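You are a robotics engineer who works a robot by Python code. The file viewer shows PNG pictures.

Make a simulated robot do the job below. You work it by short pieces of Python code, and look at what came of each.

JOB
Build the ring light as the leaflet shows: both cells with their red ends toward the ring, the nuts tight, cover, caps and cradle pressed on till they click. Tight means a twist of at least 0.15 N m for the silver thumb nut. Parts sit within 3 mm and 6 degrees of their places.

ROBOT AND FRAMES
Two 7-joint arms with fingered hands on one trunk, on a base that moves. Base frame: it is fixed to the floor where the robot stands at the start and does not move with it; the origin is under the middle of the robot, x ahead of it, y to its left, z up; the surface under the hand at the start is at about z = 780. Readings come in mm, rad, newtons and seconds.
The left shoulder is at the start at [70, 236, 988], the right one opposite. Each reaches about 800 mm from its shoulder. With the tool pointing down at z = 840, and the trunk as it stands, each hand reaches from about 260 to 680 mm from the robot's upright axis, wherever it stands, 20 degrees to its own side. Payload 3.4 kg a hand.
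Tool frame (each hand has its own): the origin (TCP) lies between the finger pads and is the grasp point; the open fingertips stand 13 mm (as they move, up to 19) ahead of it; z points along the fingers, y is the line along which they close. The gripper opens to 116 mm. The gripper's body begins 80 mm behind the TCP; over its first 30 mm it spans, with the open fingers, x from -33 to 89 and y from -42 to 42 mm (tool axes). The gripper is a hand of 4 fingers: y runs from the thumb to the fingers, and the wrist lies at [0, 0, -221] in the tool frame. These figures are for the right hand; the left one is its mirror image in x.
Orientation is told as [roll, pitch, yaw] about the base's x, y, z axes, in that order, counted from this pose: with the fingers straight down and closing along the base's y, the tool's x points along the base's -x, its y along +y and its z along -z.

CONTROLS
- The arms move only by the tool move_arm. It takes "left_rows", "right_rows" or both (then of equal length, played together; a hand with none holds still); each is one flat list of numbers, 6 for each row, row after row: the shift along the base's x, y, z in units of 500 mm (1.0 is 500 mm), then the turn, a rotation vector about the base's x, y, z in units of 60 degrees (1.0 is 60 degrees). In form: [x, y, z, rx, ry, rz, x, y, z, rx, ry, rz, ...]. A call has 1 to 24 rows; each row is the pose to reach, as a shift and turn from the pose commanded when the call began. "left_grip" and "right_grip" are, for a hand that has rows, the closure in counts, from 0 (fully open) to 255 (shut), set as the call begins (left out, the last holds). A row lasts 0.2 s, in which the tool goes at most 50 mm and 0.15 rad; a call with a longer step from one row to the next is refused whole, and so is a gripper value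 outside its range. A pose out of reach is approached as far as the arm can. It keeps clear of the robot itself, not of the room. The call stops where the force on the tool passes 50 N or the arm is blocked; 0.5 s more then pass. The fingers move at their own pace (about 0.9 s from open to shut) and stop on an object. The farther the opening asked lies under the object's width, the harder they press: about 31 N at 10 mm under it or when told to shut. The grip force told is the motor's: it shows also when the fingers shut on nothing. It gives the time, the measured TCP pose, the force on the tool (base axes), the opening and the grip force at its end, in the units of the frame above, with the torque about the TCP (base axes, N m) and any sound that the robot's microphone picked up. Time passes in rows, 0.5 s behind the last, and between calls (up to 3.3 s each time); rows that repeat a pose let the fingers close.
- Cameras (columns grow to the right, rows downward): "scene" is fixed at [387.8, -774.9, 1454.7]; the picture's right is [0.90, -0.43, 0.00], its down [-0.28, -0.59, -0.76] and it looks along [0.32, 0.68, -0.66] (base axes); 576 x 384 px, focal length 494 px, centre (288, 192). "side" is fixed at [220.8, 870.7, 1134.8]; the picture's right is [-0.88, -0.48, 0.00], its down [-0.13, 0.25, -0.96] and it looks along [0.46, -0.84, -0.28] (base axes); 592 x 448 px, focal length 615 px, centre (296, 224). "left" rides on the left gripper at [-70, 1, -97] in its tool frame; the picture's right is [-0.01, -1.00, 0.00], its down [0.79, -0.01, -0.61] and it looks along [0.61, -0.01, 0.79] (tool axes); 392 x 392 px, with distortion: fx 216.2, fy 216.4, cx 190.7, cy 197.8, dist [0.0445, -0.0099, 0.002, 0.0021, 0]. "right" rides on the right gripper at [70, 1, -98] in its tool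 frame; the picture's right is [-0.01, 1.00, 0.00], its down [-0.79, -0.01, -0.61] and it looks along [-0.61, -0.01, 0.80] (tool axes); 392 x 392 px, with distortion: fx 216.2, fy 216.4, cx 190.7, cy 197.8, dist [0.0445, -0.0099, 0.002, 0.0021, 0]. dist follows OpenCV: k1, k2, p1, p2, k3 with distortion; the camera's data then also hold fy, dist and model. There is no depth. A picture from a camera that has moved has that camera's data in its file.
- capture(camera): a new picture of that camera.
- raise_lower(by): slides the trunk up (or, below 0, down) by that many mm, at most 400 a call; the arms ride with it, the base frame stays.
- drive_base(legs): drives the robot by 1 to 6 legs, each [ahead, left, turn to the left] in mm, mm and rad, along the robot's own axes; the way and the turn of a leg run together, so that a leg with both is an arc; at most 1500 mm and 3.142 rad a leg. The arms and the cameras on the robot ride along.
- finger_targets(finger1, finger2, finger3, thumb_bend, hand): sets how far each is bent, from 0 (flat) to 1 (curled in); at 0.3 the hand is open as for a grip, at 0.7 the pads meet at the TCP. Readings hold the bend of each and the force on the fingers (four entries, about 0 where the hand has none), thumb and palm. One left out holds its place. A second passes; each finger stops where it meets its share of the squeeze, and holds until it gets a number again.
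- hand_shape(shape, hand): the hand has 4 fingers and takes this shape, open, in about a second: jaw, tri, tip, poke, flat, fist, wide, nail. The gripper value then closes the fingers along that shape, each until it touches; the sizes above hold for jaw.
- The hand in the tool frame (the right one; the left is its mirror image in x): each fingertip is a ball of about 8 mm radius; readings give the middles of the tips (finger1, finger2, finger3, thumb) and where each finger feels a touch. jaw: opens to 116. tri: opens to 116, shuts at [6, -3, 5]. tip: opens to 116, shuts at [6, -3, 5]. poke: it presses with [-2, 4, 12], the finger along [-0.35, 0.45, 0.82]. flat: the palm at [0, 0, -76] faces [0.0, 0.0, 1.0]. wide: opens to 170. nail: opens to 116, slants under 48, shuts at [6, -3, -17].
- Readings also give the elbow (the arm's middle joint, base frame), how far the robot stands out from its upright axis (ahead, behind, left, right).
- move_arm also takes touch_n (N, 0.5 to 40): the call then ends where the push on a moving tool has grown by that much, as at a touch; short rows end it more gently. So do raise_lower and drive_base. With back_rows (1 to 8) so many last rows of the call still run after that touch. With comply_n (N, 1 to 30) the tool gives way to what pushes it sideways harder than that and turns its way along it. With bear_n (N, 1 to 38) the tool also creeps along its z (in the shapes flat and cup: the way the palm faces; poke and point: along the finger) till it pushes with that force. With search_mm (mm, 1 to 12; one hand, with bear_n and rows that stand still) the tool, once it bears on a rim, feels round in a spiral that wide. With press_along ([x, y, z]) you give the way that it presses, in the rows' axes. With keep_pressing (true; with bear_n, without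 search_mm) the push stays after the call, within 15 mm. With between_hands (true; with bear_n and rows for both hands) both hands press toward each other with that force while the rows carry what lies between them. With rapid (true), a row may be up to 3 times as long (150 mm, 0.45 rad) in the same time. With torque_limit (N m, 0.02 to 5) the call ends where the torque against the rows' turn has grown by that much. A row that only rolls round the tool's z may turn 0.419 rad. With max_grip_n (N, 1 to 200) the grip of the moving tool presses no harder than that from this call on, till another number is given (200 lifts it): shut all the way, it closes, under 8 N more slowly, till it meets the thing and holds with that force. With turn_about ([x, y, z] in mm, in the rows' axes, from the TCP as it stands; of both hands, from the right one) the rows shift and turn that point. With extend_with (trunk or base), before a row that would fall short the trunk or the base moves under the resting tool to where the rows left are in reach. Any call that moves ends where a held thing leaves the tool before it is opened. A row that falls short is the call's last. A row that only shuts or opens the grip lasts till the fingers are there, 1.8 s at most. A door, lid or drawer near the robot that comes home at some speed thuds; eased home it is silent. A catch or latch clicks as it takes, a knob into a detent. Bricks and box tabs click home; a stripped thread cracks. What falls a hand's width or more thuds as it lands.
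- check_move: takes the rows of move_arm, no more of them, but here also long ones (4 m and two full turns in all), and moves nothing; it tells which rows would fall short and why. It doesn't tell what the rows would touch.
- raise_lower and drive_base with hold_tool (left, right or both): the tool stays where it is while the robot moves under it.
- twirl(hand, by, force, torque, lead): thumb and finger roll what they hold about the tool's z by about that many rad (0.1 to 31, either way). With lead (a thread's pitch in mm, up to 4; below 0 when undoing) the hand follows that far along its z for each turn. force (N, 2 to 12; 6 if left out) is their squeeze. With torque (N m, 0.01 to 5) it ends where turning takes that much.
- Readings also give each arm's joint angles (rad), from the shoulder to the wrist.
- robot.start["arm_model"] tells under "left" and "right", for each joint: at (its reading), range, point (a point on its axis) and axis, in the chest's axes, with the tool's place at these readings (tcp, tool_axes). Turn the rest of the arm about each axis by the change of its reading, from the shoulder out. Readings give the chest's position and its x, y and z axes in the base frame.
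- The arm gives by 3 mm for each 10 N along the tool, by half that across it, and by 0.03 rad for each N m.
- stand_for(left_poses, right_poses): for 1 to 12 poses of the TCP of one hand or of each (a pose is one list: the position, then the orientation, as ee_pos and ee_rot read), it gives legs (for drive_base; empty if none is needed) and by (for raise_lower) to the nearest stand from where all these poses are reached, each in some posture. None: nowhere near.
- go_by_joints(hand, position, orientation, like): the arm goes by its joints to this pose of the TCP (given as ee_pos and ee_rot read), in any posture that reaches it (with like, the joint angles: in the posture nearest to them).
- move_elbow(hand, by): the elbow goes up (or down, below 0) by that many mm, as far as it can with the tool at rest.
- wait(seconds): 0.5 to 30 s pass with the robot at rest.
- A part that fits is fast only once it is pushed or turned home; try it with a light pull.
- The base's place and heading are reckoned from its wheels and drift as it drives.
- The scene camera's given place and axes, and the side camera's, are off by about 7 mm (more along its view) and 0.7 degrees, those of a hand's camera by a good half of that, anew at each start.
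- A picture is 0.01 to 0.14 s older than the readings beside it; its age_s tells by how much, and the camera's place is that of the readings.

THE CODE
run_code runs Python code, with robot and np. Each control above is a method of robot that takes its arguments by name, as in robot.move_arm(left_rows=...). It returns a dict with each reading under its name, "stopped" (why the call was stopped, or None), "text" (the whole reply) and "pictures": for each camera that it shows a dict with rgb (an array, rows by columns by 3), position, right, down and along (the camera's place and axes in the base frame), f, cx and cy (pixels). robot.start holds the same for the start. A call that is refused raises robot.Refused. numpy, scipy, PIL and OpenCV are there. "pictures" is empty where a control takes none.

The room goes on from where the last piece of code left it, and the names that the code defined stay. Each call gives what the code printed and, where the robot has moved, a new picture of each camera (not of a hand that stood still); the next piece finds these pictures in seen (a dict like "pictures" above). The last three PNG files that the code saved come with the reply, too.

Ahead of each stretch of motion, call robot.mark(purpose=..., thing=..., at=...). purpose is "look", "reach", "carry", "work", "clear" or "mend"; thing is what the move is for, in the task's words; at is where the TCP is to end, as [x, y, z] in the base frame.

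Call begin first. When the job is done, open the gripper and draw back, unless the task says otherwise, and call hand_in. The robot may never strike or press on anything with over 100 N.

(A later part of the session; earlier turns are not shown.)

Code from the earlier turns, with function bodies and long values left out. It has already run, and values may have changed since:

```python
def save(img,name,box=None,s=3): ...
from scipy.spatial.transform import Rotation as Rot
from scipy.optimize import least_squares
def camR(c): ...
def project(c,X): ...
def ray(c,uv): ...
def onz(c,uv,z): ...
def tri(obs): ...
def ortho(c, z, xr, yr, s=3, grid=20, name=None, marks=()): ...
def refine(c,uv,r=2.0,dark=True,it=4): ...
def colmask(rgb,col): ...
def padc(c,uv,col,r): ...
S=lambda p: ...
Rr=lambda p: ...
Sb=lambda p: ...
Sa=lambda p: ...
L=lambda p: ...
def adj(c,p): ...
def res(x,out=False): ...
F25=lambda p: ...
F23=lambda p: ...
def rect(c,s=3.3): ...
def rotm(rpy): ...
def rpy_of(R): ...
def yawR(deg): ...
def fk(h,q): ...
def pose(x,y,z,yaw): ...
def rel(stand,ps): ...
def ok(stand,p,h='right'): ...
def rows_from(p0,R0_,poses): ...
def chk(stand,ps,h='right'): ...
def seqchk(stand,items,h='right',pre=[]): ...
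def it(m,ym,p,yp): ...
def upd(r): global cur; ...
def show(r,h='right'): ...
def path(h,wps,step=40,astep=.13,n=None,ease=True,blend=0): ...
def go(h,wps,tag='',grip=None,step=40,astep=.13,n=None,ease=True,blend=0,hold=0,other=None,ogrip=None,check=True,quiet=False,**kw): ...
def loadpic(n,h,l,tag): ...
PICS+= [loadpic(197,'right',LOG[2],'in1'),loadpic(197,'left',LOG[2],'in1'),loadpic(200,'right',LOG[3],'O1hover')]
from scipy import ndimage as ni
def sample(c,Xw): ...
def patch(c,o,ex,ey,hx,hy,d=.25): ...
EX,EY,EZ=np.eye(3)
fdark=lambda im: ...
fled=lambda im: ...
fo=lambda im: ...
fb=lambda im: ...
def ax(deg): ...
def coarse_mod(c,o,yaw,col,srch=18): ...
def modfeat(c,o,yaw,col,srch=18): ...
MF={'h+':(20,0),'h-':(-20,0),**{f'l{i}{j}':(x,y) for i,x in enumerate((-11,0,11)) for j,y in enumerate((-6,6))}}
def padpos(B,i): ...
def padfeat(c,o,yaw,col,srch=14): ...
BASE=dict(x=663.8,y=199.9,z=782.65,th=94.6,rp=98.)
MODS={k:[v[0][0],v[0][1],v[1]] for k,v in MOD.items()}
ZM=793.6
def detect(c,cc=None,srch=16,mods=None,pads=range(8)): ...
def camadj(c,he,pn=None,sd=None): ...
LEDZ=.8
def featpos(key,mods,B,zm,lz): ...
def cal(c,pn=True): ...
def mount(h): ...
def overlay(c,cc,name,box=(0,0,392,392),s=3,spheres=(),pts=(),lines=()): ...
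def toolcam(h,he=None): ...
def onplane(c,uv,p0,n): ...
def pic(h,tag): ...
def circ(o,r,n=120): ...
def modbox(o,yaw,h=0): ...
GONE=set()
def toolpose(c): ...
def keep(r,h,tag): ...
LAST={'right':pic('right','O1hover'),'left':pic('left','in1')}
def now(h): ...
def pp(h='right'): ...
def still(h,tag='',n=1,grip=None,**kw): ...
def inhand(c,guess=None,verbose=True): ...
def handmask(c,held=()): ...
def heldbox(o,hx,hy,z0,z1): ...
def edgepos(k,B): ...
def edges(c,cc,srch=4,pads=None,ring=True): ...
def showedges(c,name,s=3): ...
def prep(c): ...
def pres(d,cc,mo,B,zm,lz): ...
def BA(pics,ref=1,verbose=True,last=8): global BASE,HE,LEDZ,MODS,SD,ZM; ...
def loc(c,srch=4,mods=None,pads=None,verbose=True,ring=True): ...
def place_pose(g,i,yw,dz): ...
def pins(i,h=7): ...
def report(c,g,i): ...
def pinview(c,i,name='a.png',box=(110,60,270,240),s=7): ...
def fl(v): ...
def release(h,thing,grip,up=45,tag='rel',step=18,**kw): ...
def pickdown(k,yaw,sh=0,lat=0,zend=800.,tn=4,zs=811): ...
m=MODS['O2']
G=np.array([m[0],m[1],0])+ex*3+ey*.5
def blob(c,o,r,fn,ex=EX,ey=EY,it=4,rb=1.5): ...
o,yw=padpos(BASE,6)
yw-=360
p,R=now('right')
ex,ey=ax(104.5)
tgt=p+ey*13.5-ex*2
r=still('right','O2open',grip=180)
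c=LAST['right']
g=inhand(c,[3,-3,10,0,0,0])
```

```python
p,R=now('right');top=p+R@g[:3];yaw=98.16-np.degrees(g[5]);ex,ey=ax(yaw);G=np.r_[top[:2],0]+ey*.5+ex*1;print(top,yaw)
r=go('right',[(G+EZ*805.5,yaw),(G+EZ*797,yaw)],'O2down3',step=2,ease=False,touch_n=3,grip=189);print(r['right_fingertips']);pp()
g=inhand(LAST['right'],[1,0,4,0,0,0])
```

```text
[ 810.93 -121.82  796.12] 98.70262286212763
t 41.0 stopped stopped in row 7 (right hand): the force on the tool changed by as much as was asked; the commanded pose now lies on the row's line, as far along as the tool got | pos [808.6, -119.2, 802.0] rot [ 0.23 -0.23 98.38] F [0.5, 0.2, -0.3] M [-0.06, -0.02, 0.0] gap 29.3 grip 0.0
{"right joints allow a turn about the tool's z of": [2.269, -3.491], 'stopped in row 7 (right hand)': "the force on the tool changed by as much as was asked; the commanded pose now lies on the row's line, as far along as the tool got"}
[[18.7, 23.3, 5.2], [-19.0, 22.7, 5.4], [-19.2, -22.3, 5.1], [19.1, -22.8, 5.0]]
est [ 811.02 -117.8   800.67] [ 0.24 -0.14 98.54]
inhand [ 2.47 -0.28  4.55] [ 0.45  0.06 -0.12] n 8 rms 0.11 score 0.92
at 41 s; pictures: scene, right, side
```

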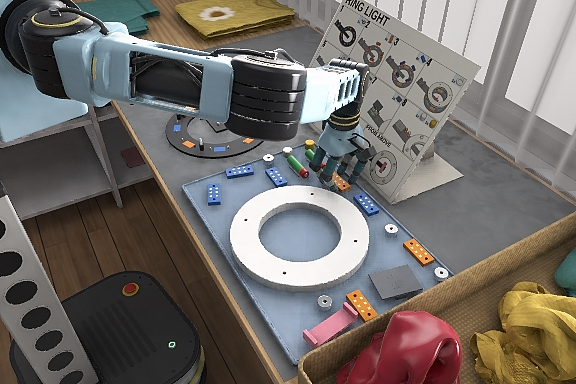

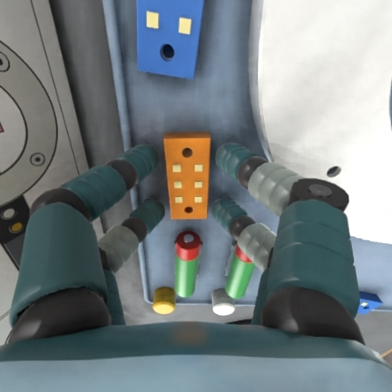

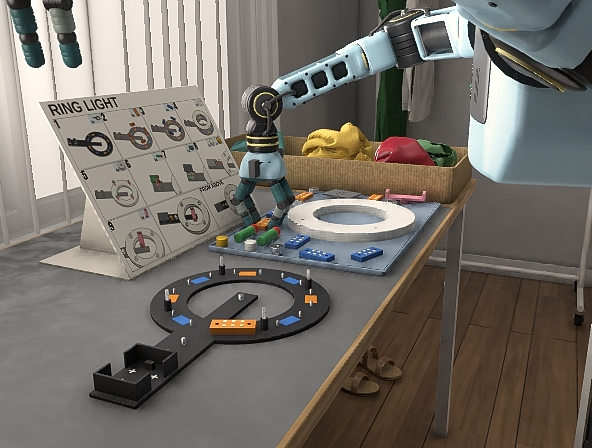

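```python
def griplift(h,tag,gn=10,down=.6,up=(4,10),**kw):
    p,R=now(h);ps=[(p-EZ*down,R)]*3+[(p+EZ*u,R) for u in up]
    r=upd(robot.move_arm(**{h+'_rows':rows_from(p,R,ps),h+'_grip':255},max_grip_n=gn,**kw));keep(r,h,tag);show(r,h);print(r[h+'_fingertips'],r.get(h+'_touch'));return r
r=griplift('right','O2lift2')
c=LAST['right'];g=inhand(c,g);save(c['rgb'],'a.png',(100,90,280,250),6)
```

```text
t 42.6 stopped None | pos [809.3, -117.8, 811.7] rot [ 0.23 -0.23 98.38] F [0.2, 0.9, -0.4] M [-0.01, 0.0, -0.04] gap 21.0 grip 10.3
[[19.1, 18.0, 3.8], [-19.2, 17.6, 4.1], [-18.8, -17.5, 4.9], [18.6, -17.6, 3.6]] [[18.4, 12.2, 3.9], [-17.9, 10.5, 4.1], [-19.0, -12.6, 3.3], [17.9, -12.0, 4.6]]
inhand [ 1.19 -0.75  5.48] [-0.11 -1.32  0.94] n 8 rms 0.10 score 0.87
at 43 s; pictures: scene, right, side, a.png
```

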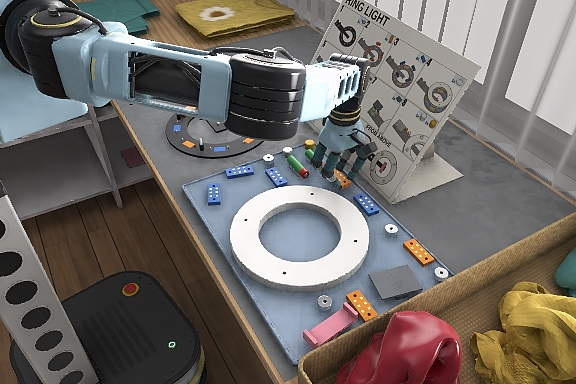

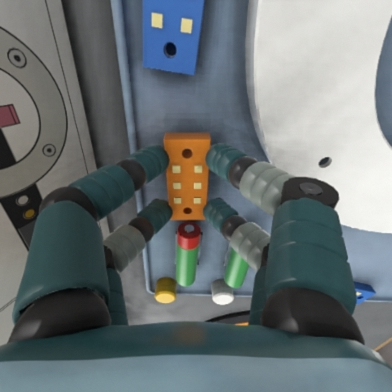

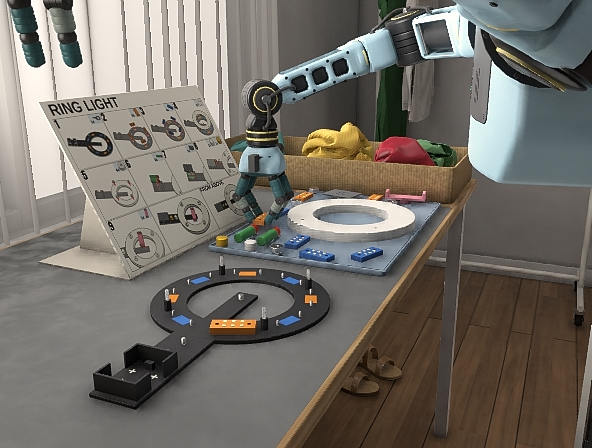

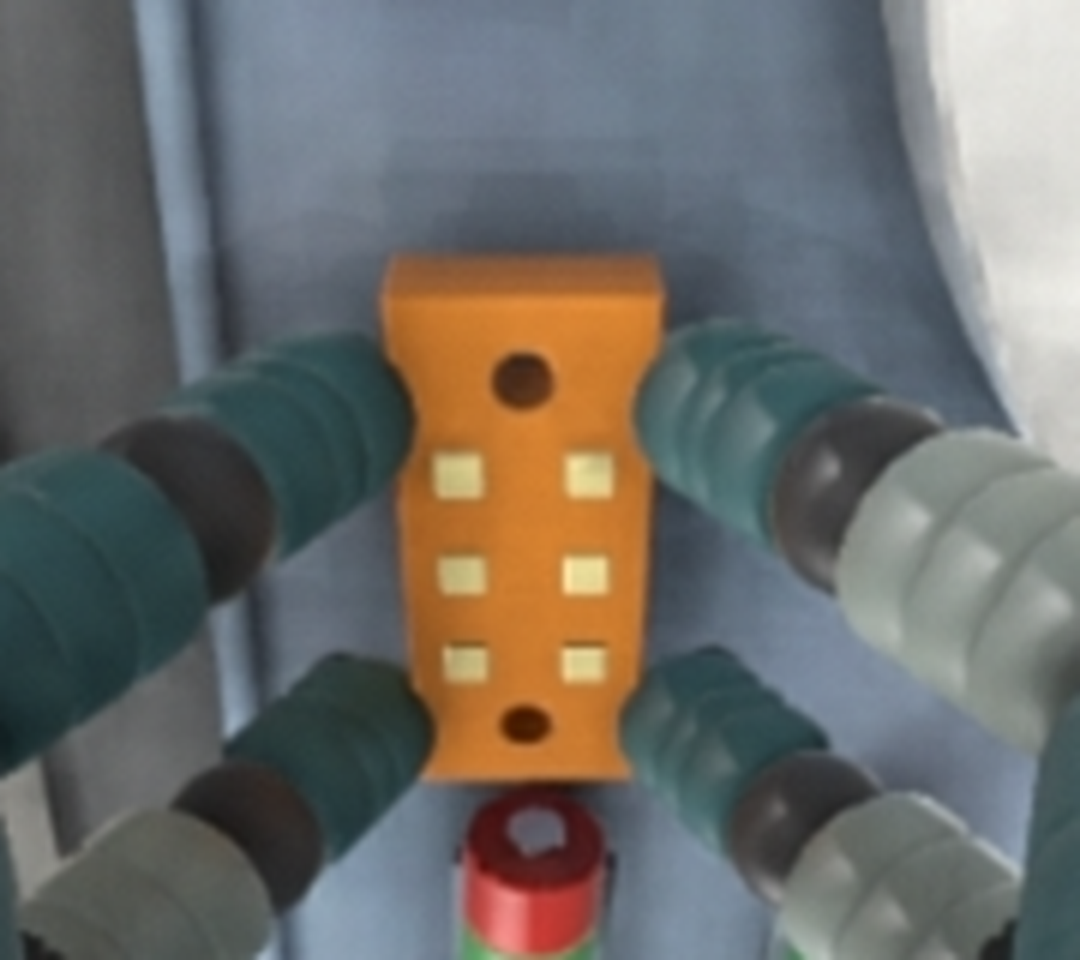

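```python
def regz(g,z0=4.5,w=.5):
    tc=toolcam('right');d=g[:3]-tc['position'];zt=g[2]+(z0-g[2])*w;g=g.copy();g[:3]=tc['position']+d*(zt-tc['position'][2])/d[2];return g
def carry_mod(g,i,yw,tag,zc=858,via=[]):
    p,R=now('right');tp,tR=place_pose(regz(g),i,yw,12)
    robot.mark(purpose='carry',thing=('orange','blue')[i%2]+' LED board',at=fl(tp-EZ*12))
    r=go('right',[(np.r_[p[:2],zc-8],None)]+via+[(np.r_[tp[:2],zc],tR),(tp+EZ*20,tR),(tp,tR)],tag,step=32,blend=.8)
    c=LAST['right'];g=inhand(c,g);c['held']=[heldbox(g,29,13,g[2]-1,g[2]+9)];loc(c);pp();g=regz(g);report(c,g,i);pinview(c,i);showedges(c,'b.png')
    return g
yw=padpos(BASE,6)[1]-360
g=carry_mod(g,6,yw,'O2low')
```

```text
t 46.9 stopped None | pos [746.2, 238.4, 812.0] rot [ -0.23   0.29 117.8 ] F [0.4, -0.6, -0.4] M [0.02, 0.03, 0.0] gap 21.0 grip 9.5
{'right_touch': [[19.0, 12.5, 3.9], [-18.7, 10.3, 5.6], [-18.2, -13.0, 4.7], [17.7, -11.3, 4.0]], "right joints allow a turn about the tool's z of": [2.094, -3.84]}
inhand [ 2.46 -0.86  3.91] [-0.33  0.35  1.1 ] n 8 rms 0.12 score 0.88
O2low [] ['5', '7', 'i', 'o'] 45 chi 1.49 [-0.93 -0.24  0.29  0.   -0.02  0.03]
est [746.93 238.18 810.53] [  0.02   0.46 117.84]
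board vs pad: along 0.71 inward 1.32 bottom above plate 12.99 yaw -0.19 tilt [0.81 0.34]
at 47 s; pictures: scene, right, side, a.png, b.png
```

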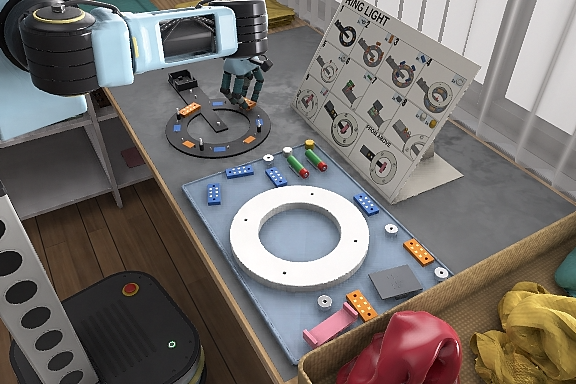

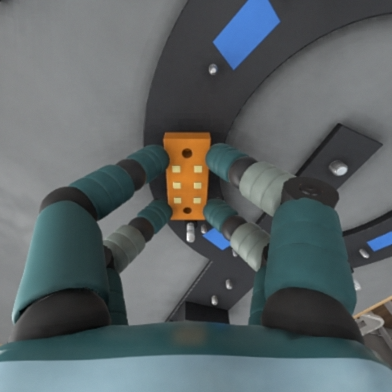

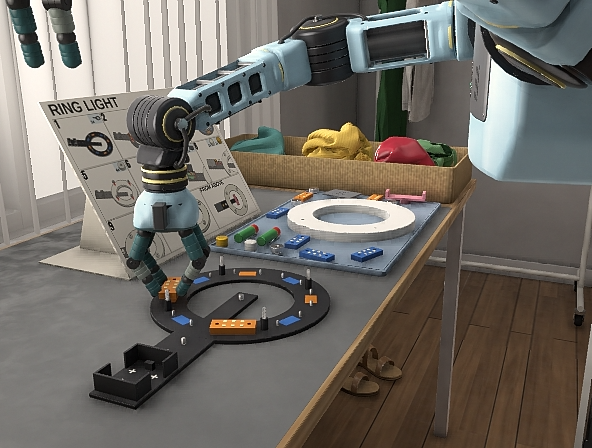

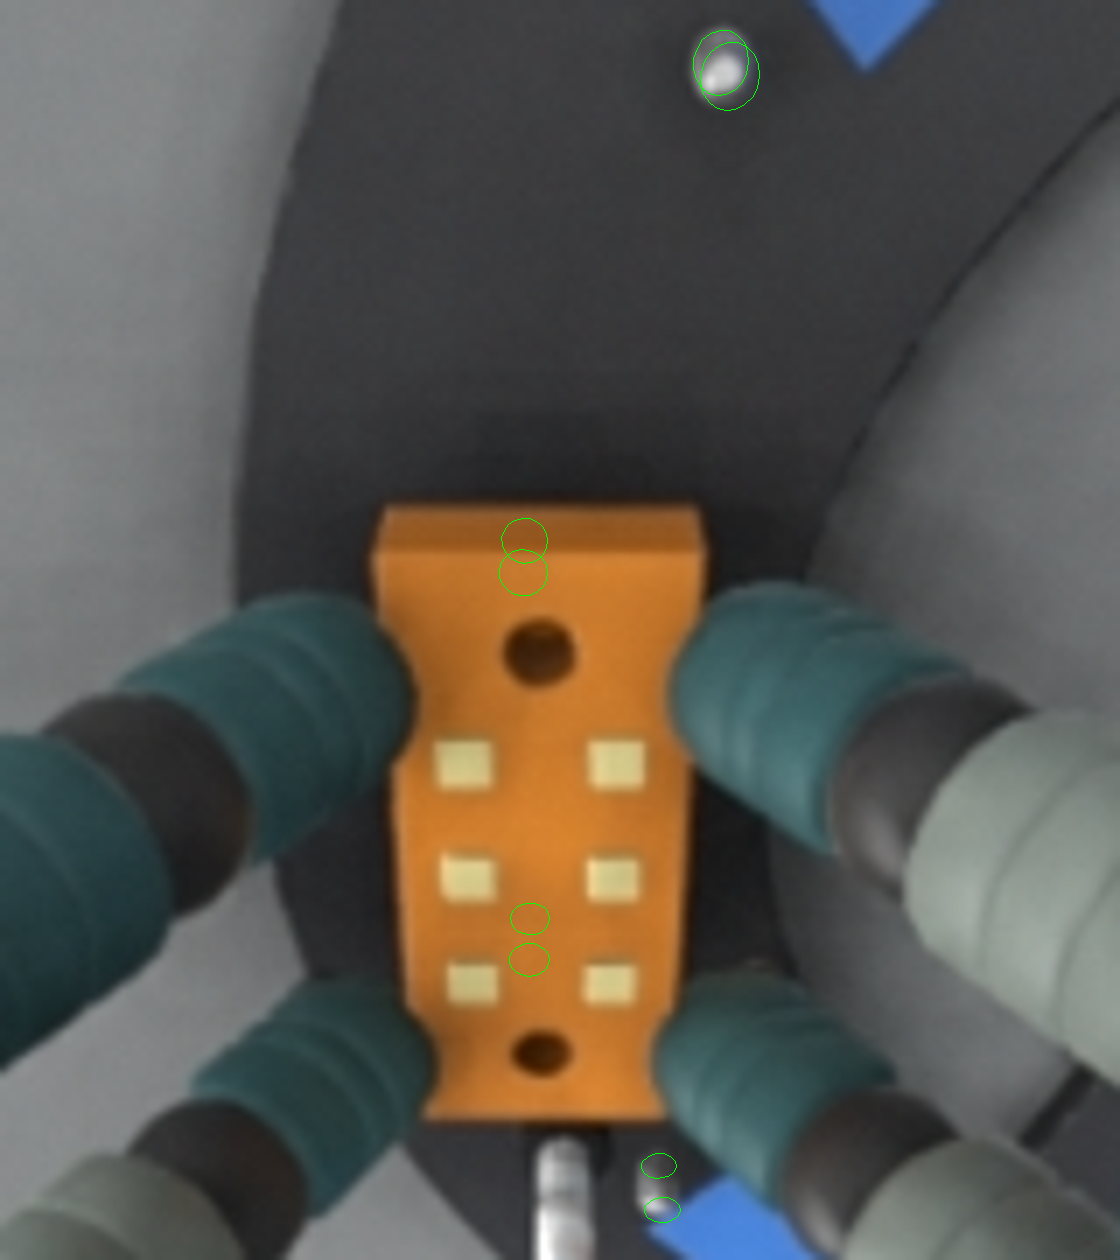

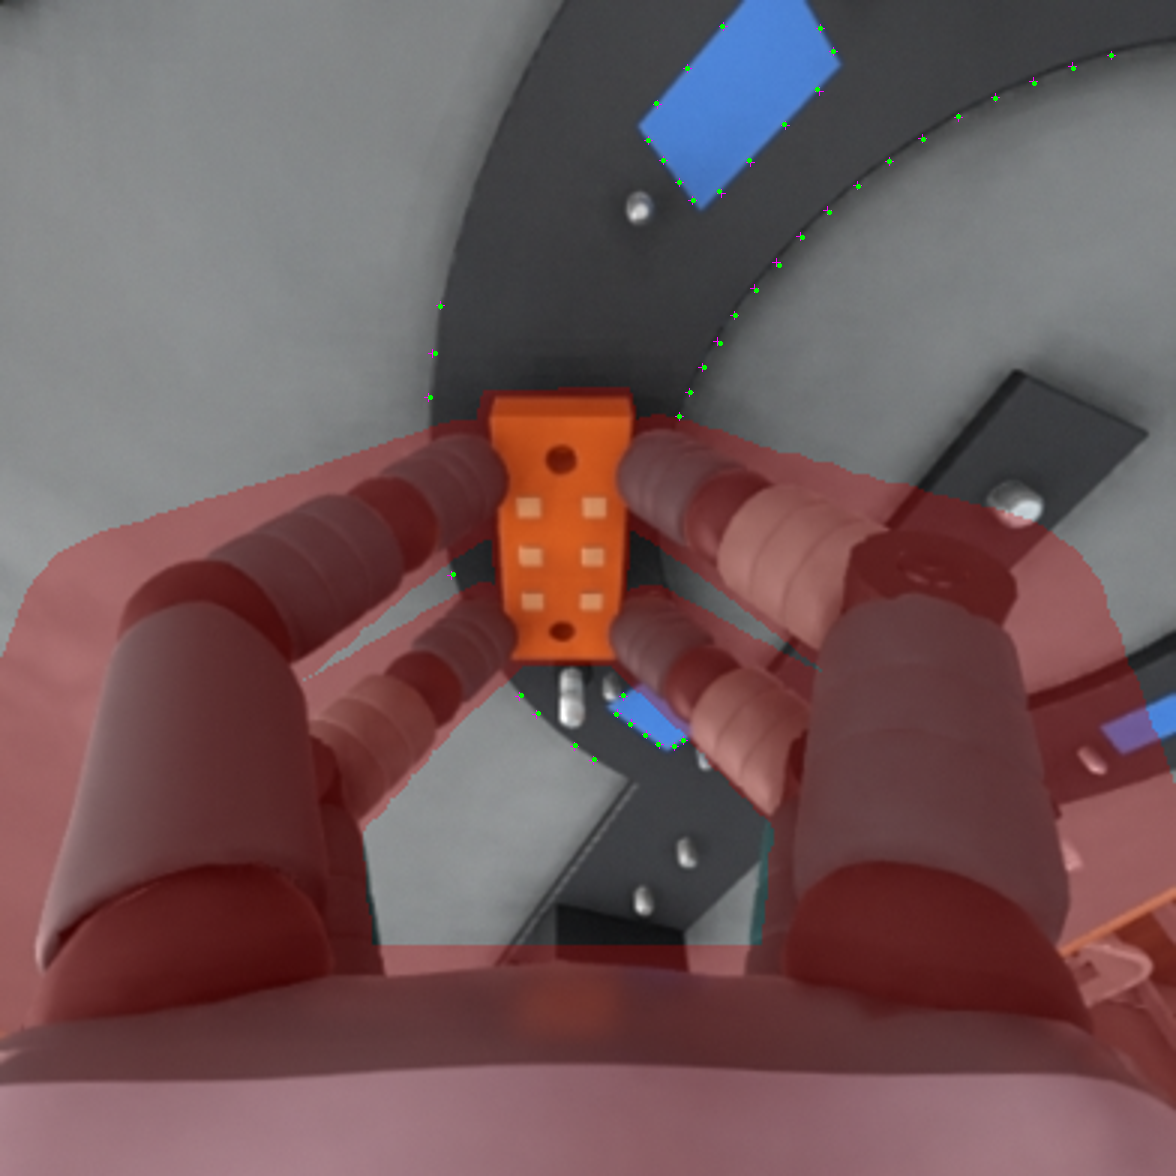

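```python
for tg in('O2down2',): pic('right',tg)['skip']=True
BA(PICS,last=2);c=LAST['right'];report(c,g,6)
def set_mod(g,i,yw,tag,tn=7):
    tp,tR=place_pose(g,i,yw,9);tp2,_=place_pose(g,i,yw,-3.5)
    r=go('right',[(tp,tR),(tp2,tR)],tag,step=2.2,ease=False,touch_n=tn)
    c=LAST['right'];c['held']=[heldbox(g,29,13,g[2]-1,g[2]+9)];loc(c);pp();report(c,g,i);pinview(c,i)
set_mod(g,6,yw,'O2set')
```

```text
right [ 1.04 -0.39 -4.81 -0.05  0.24  0.38] +- [0.31 0.62 1.2  0.04 0.07 0.07] [  72.82    1.67 -101.08]
left [ 6.35 -4.76 -2.93 -0.36  0.03 -0.07] +- [1.04 1.44 1.24 0.1  0.08 0.09] [-75.23  -4.89 -96.64]
stands {0: array([ 0.17, -3.8 , -0.22]), 1: array([0., 0., 0.])}
{'x': 663.23, 'y': 192.38, 'z': 785.03, 'th': 94.4, 'rp': 98.06, 'pa': 13.08, 'pb': 8.17, 'ro': 125.14, 'ri': 75.02} zm 795.41 sig [0.52 0.51 1.24 0.09]
right O2down 8 0 chi 0.81 [-0.55  0.42 -0.42 -0.01  0.01  0.  ]
right O2low 0 45 chi 1.34 [-0.31 -0.38  0.29  0.   -0.02  0.02]
board vs pad: along 0.27 inward 1.30 bottom above plate 13.62 yaw -0.18 tilt [0.82 0.34]
t 49.1 stopped stopped in row 8 (right hand): the force on the tool changed by as much as was asked; the commanded pose now lies on the row's line, as far along as the tool got | pos [749.1, 238.9, 798.9] rot [  0.06  -0.17 117.97] F [-0.6, -0.9, 1.9] M [0.02, 0.01, -0.03] gap 21.2 grip 10.3
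{'right_touch': [[19.1, 12.3, 6.3], [-17.0, 11.5, 4.1], [-18.9, -12.5, 4.9], [18.3, -12.2, 4.4]], "right joints allow a turn about the tool's z of": [2.094, -3.665], 'stopped in row 8 (right hand)': "the force on the tool changed by as much as was asked; the commanded pose now lies on the row's line, as far along as the tool got"}
O2set [] ['5', '7', 'i', 'o'] 45 chi 1.14 [-0.43 -0.5   0.23  0.   -0.02 -0.01]
est [749.38 237.98 798.47] [ -0.03  -0.11 117.91]
board vs pad: along -0.56 inward -0.29 bottom above plate 1.53 yaw -0.09 tilt [0.24 0.3 ]
at 49 s; pictures: scene, right, side, a.png
```

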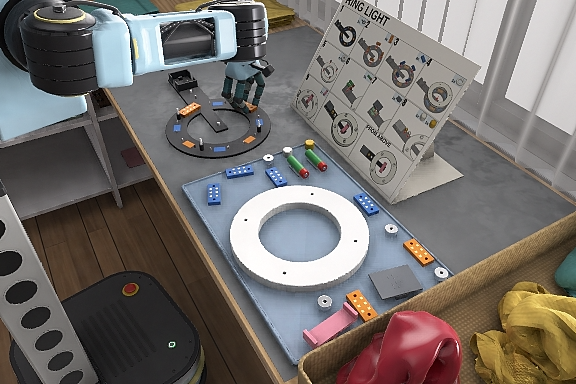

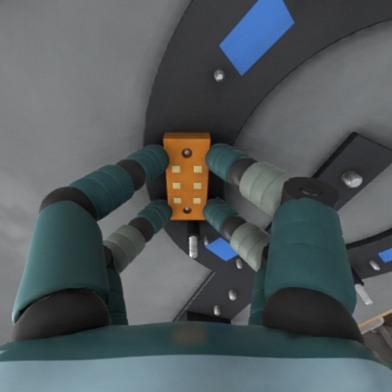

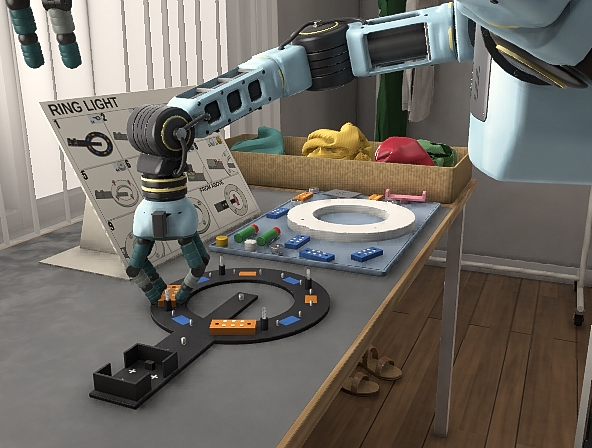

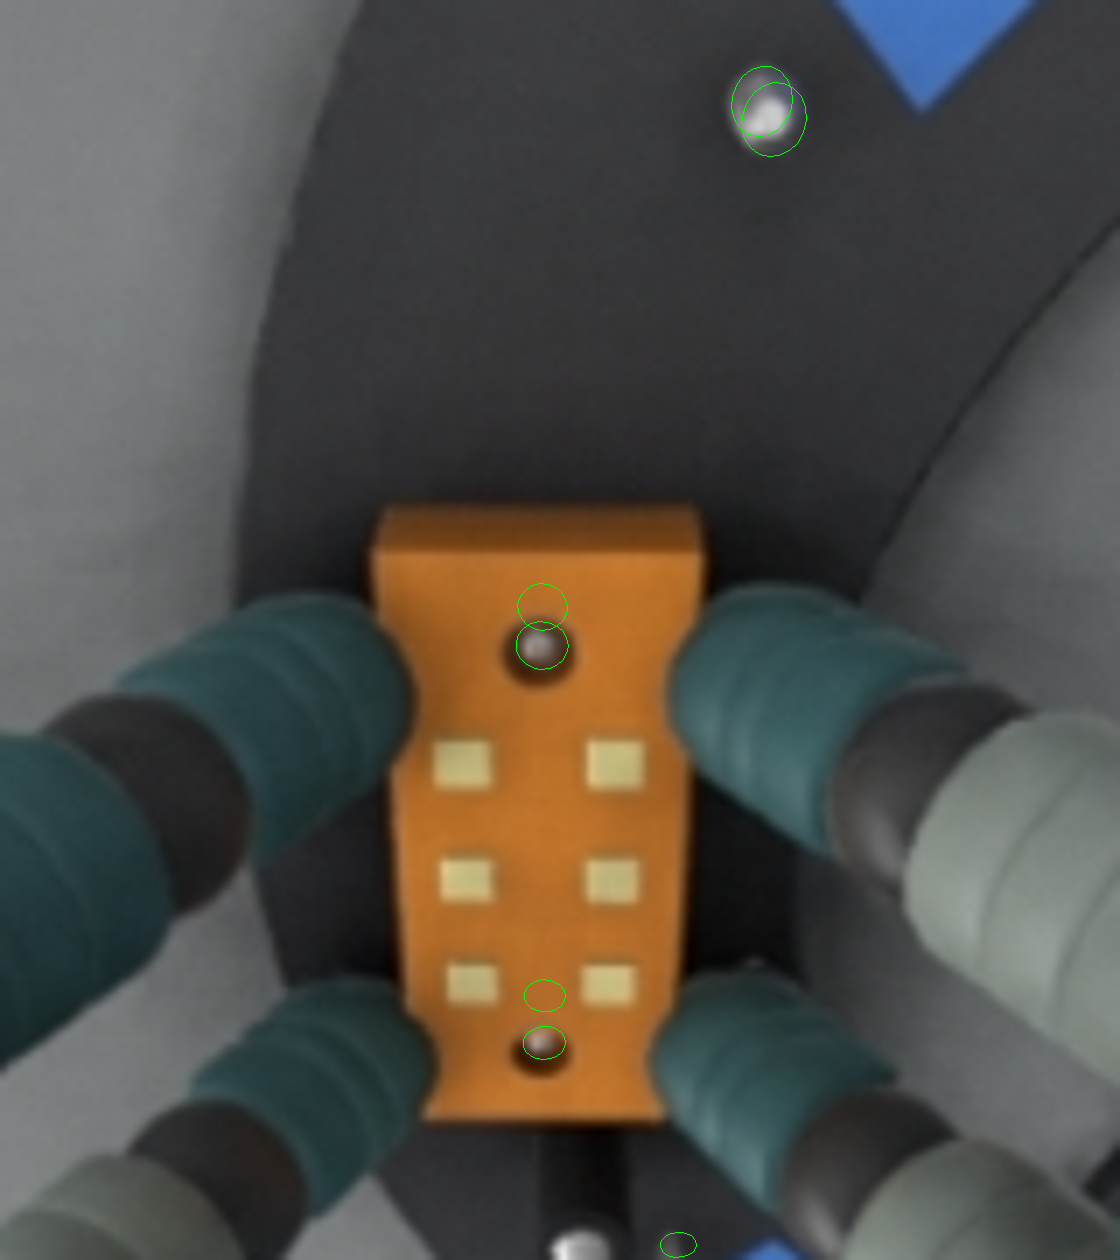

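```python
GONE.add(6)
r=release('right','orange LED board',186,50,'O2rel')
c=LAST['right'];loc(c)
def seated(c,i):
    p,R=toolpose(c);o,yw=padpos(BASE,i);ex,ey=ax(yw);cc=cal(c);ob=[];Xs=[]
    for k,(x,y) in MF.items():
        if k[0]=='h':continue
        q=o+ex*x+ey*y+EZ*(7.7+LEDZ);b=blob(cc,q,3.6,fled,rb=.8)
        if b is not None:ob.append(b[0]-q)
    ob=np.array(ob);print('LED offsets along/in',(ob@ex).mean().round(2),(ob@ey).mean().round(2),len(ob))
seated(c,6);save(c['rgb'],'a.png',(60,0,330,260),4)
m=MODS['O3'];G=np.array([m[0],m[1],0])
robot.mark(purpose='reach',thing='orange LED board',at=fl(G+EZ*800))
r=go('right',[(G+[-12,30,865],m[2]),(G+EZ*835,m[2])],'O3pre',step=40,blend=1)
c=LAST['right'];loc(c);pp()
overlay(c,toolcam('right'),'b.png',(0,0,392,330),3.3,spheres=[(t,8) for t in c['tips']]);
ortho(cal(c),ZM,(720,880),(-450,-260),6.5,10,'c.png');
```

```text
t 51.2 stopped None | pos [749.5, 238.4, 850.0] rot [ -0.06  -0.23 117.86] F [-0.6, 0.2, 0.1] M [0.02, 0.01, 0.02] gap 32.6 grip 0.0
O2rel [] ['5', '7', 'i', 'o'] 51 chi 1.10 [-0.9  -0.81  0.27  0.01  0.01 -0.01]
LED offsets along/in -0.05 -0.44 6
t 55.9 stopped None | pos [841.8, -346.3, 836.5] rot [ 0.29  0.06 93.22] F [0.5, 0.0, -0.4] M [-0.02, -0.01, -0.01] gap 33.8 grip 0.1
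{"right joints allow a turn about the tool's z of": [2.967, -2.967]}
O3pre ['B4', 'O3'] [] 0 chi 0.74 [ 1.37 -0.09 -0.19  0.04  0.   -0.05]
est [ 844.29 -347.6   834.81] [ 0.2   0.   93.33]
at 56 s; pictures: scene, right, side, a.png, b.png, c.png
```

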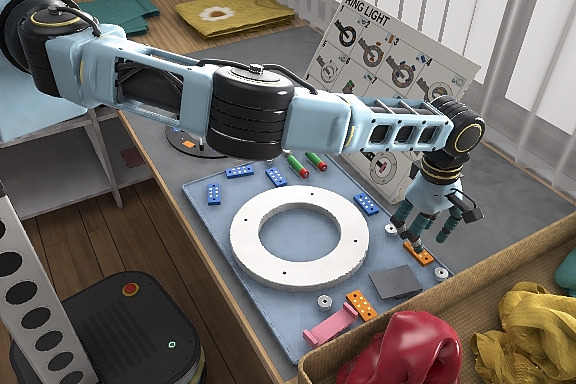

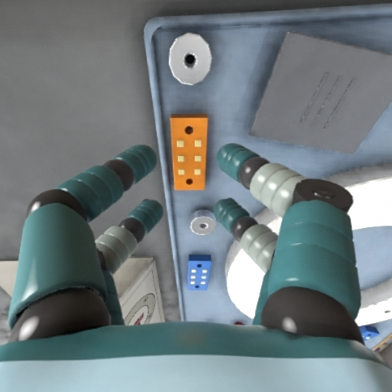

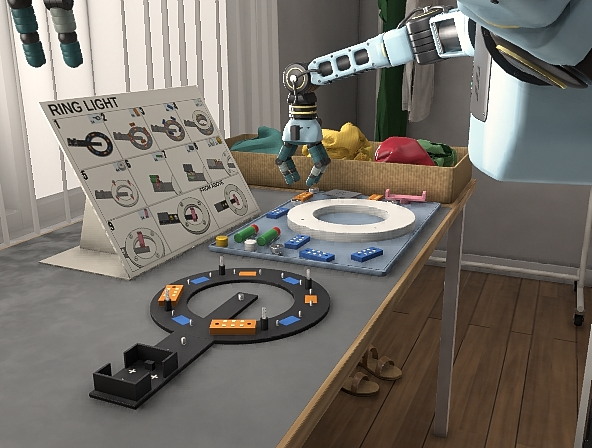

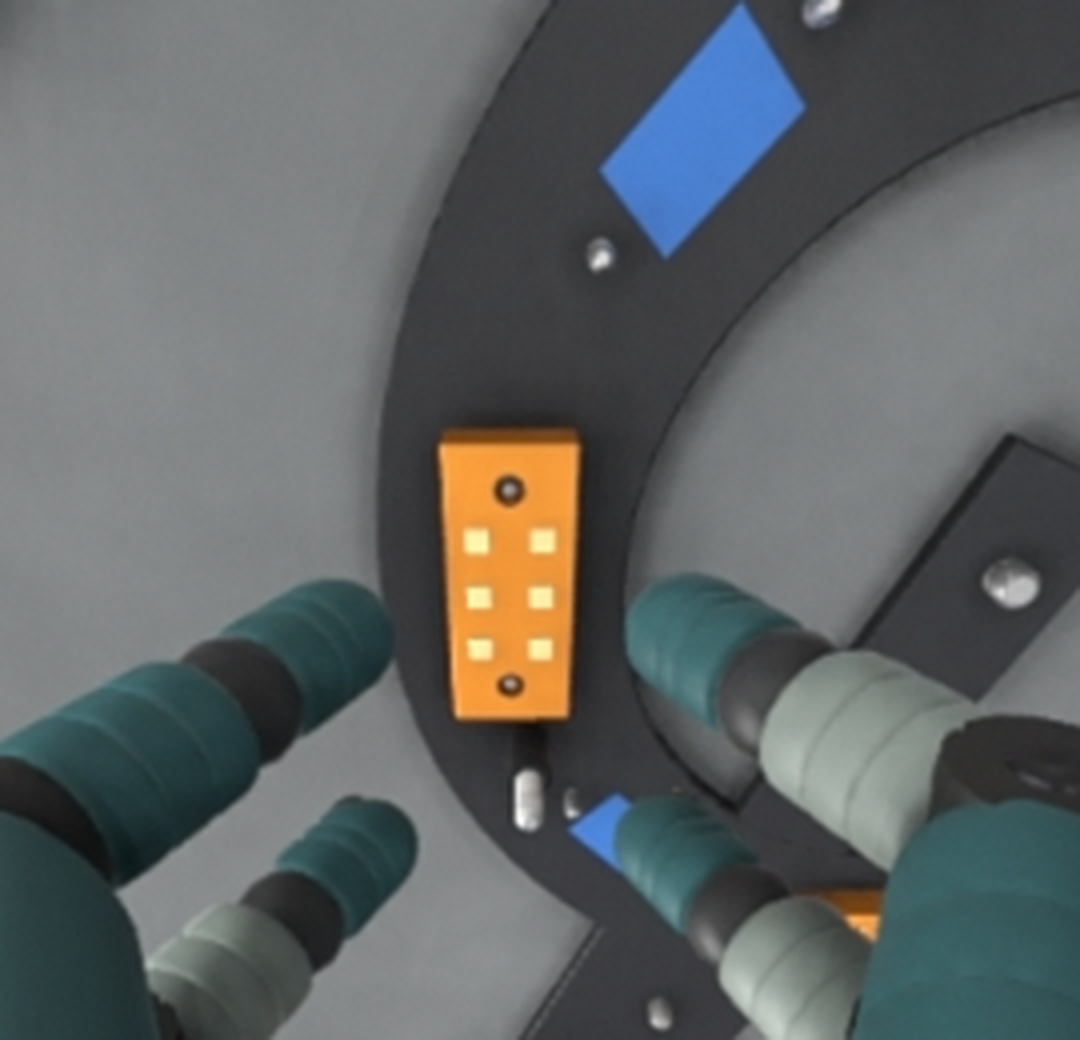

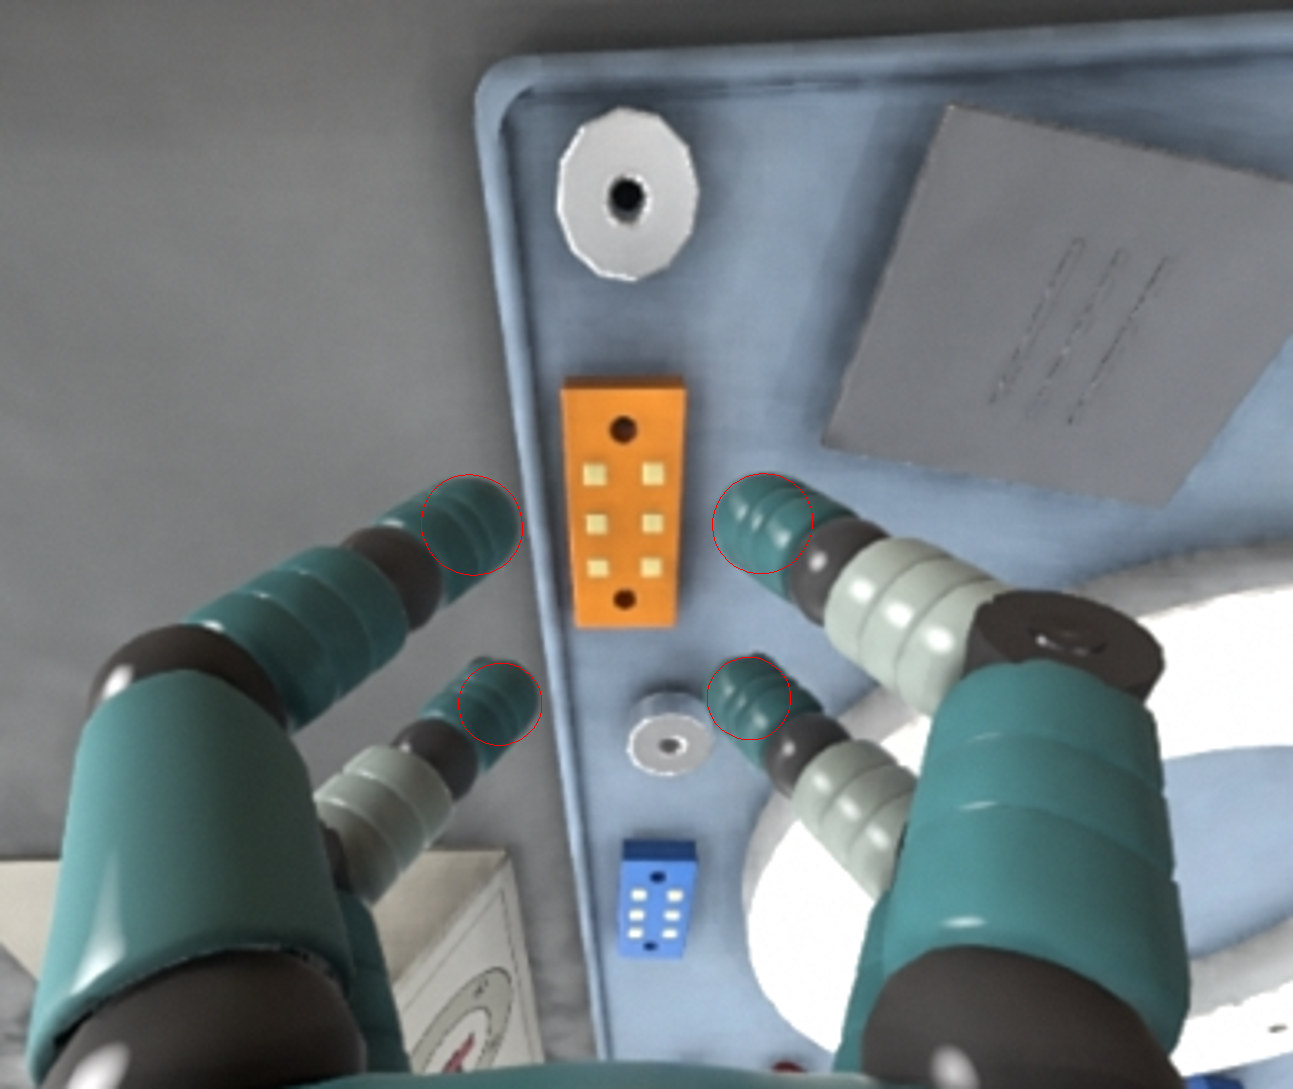

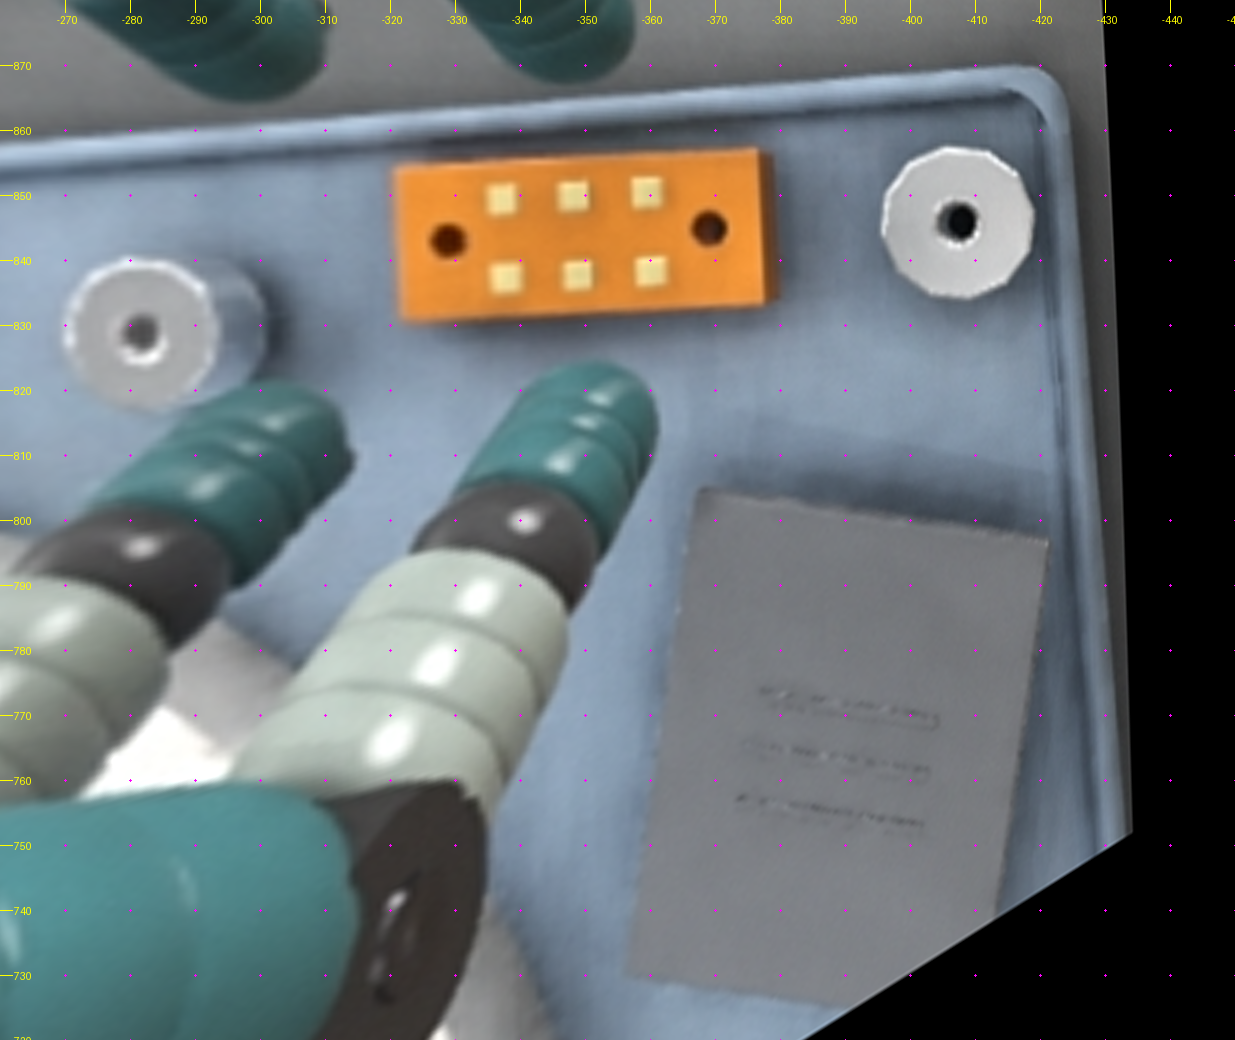

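```python
BA(PICS,verbose=False)
m=MODS['O3'];ex,ey=ax(m[2]);G=np.array([m[0],m[1],0])+ex*3;print(ZM,m)
zr=ZM+7.8
GONE.add('O3')
R=yawR(m[2]);p,R_=now('right')
ps=[(G+EZ*z,R) for z in(zr+20,zr+8,zr+2.5,zr)]
E=G+ey*14+ex*9
ps+=[(G+ey*2+EZ*zr,R)]+[(G+ey*2+(E-G-ey*2)*u+EZ*zr,R) for u in(.25,.5,.75,1)]+[(E+EZ*(zr-d),R) for d in(1.8,3.6,5.4)]
r=upd(robot.move_arm(right_rows=rows_from(p,R_,ps),right_grip=191,touch_n=4));keep(r,'right','O3rake');show(r);print(r['right_fingertips'],r.get('right_touch'))
c=LAST['right'];loc(c);pp();g=inhand(c,[3,-2,4.5,0,0,0]);save(c['rgb'],'a.png',(100,40,300,250),5)
```

```text
795.3365063282653 [ 843.44 -348.87   92.79]
t 59.3 stopped stopped in row 12 (right hand): the force on the tool changed by as much as was asked; the commanded pose now lies on the row's line, as far along as the tool got | pos [828.5, -337.1, 803.1] rot [-0.23  0.11 92.82] F [2.3, 0.5, 1.6] M [0.01, -0.07, 0.05] gap 29.3 grip 0.0
[[19.6, 22.4, 5.1], [-19.1, 22.5, 4.5], [-18.2, -21.2, 5.5], [18.5, -21.6, 3.6]] [None, None, [-16.7, -22.6, 13.4], [19.4, -24.2, 13.3]]
no features
est [ 829.56 -337.5   801.09] [-0.19  0.09 92.85]
inhand [11.61 -2.45  7.12] [ 0.21 -1.07  0.83] n 8 rms 0.12 score 0.84
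at 59 s; pictures: scene, right, side, a.png
```

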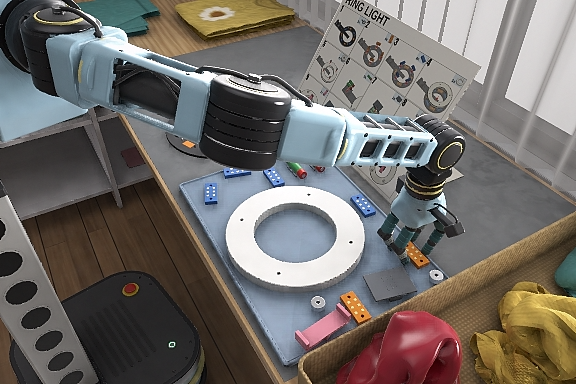

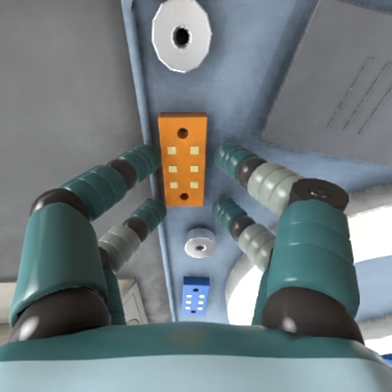

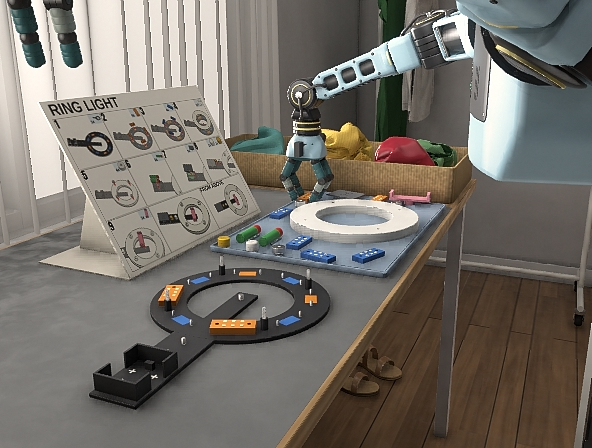

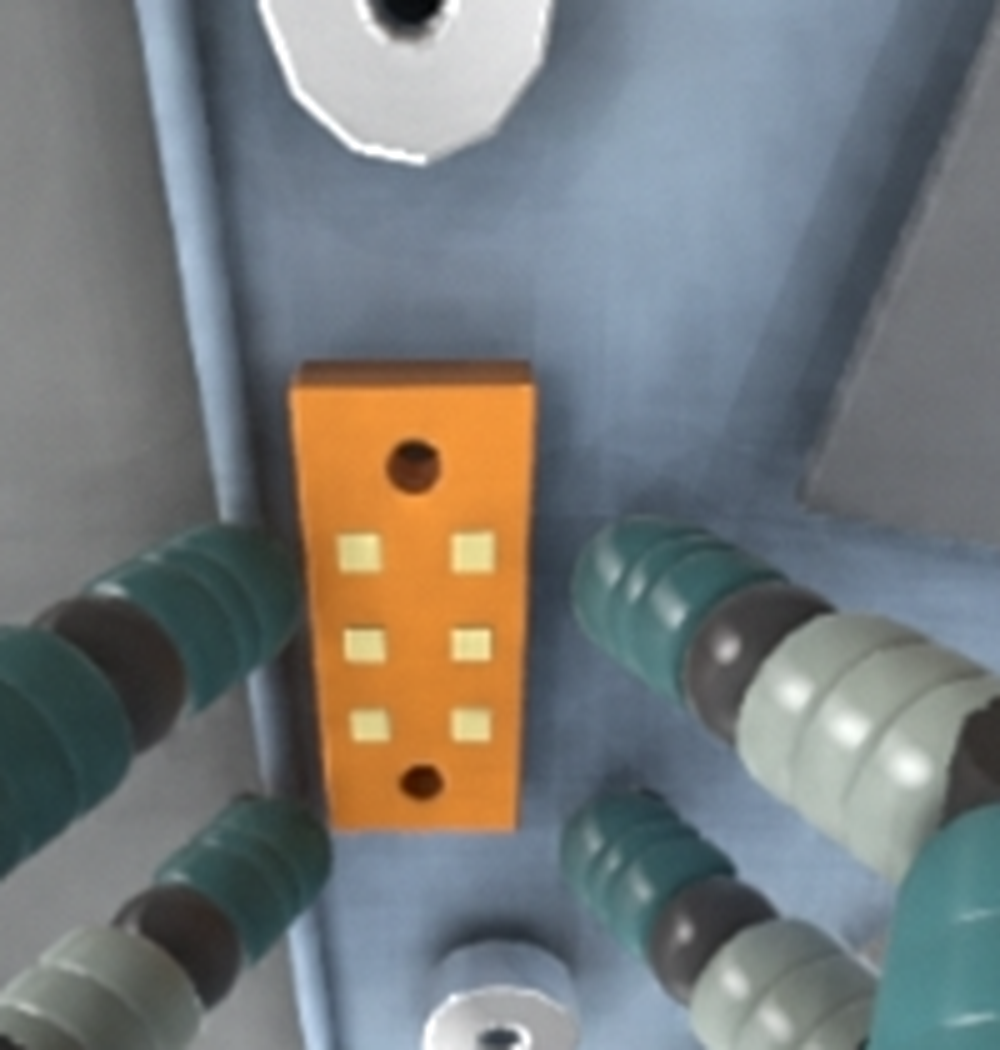

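```python
def modpose(c,k,guess,srch=20):
    cc=cal(c);f,sc=modfeat(cc,np.array([guess[0],guess[1],ZM]),guess[2],k[0],srch)
    if len(f)<5:return None
    U=np.array([project(cc,f[n][0]) for n in f]);keys=[(k,n) for n in f]
    s=least_squares(lambda m:(project(cc,np.array([featpos(q,{k:m},BASE,ZM,LEDZ) for q in keys]))-U).ravel(),np.array(guess,float),loss='soft_l1',f_scale=.2)
    return s.x
def fixedpic(nm,src=None):
    c=dict((src or robot.capture(camera=nm)['pictures'])[nm]);c['cx']-=.5;c['cy']-=.5;c.update(hand=nm,tag='fx',stand=0,pn=pic(nm,'fixed')['pn']);return c
sc=fixedpic('scene');sc0=pic('scene','fixed')
old=[];new=[]
for k in('B1','B3','B4','O4','O3'):
    a=modpose(sc0,k,MODS[k]);b=modpose(sc,k,MODS[k]);print(k,MODS[k],None if b is None else b-a)
    if b is not None and k!='O3':old.append(a[:2]);new.append(b[:2])
old=np.array(old);new=np.array(new)
s=least_squares(lambda x:((old-old.mean(0))@Rot.from_rotvec([0,0,x[2]]).as_matrix()[:2,:2].T+old.mean(0)+x[:2]-new).ravel(),[0,0,0]);print(s.x*[1,1,57.3],s.fun)
oc=old.mean(0);TX=s.x
def traymove(p): return (np.array(p)[:2]-oc)@Rot.from_rotvec([0,0,TX[2]]).as_matrix()[:2,:2].T+oc+TX[:2]
print('corner',traymove([522,10]),traymove([553,-447]))
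ortho(cal(sc),ZM,(500,900),(-470,60),2.6,20,'a.png');
```

```text
B1 [569.71 -46.76  72.4 ] [-4.84  4.23 -1.07]
B3 [703.15 -52.65  91.85] [-4.9   1.77 -0.74]
B4 [ 827.47 -202.82   89.86] [-7.61 -0.41 -0.58]
O4 [ 692.83 -403.19   91.8 ] [-10.67   1.91  -1.37]
O3 [ 843.44 -348.87   92.79] [-10.7   -0.58  -0.33]
[-7.    1.87 -0.97] [ 0.04 -0.2  -0.02  0.01  0.14  0.1  -0.17  0.09]
corner [518.17  14.83] [ 541.44 -442.63]
at 59 s; pictures: a.png
```

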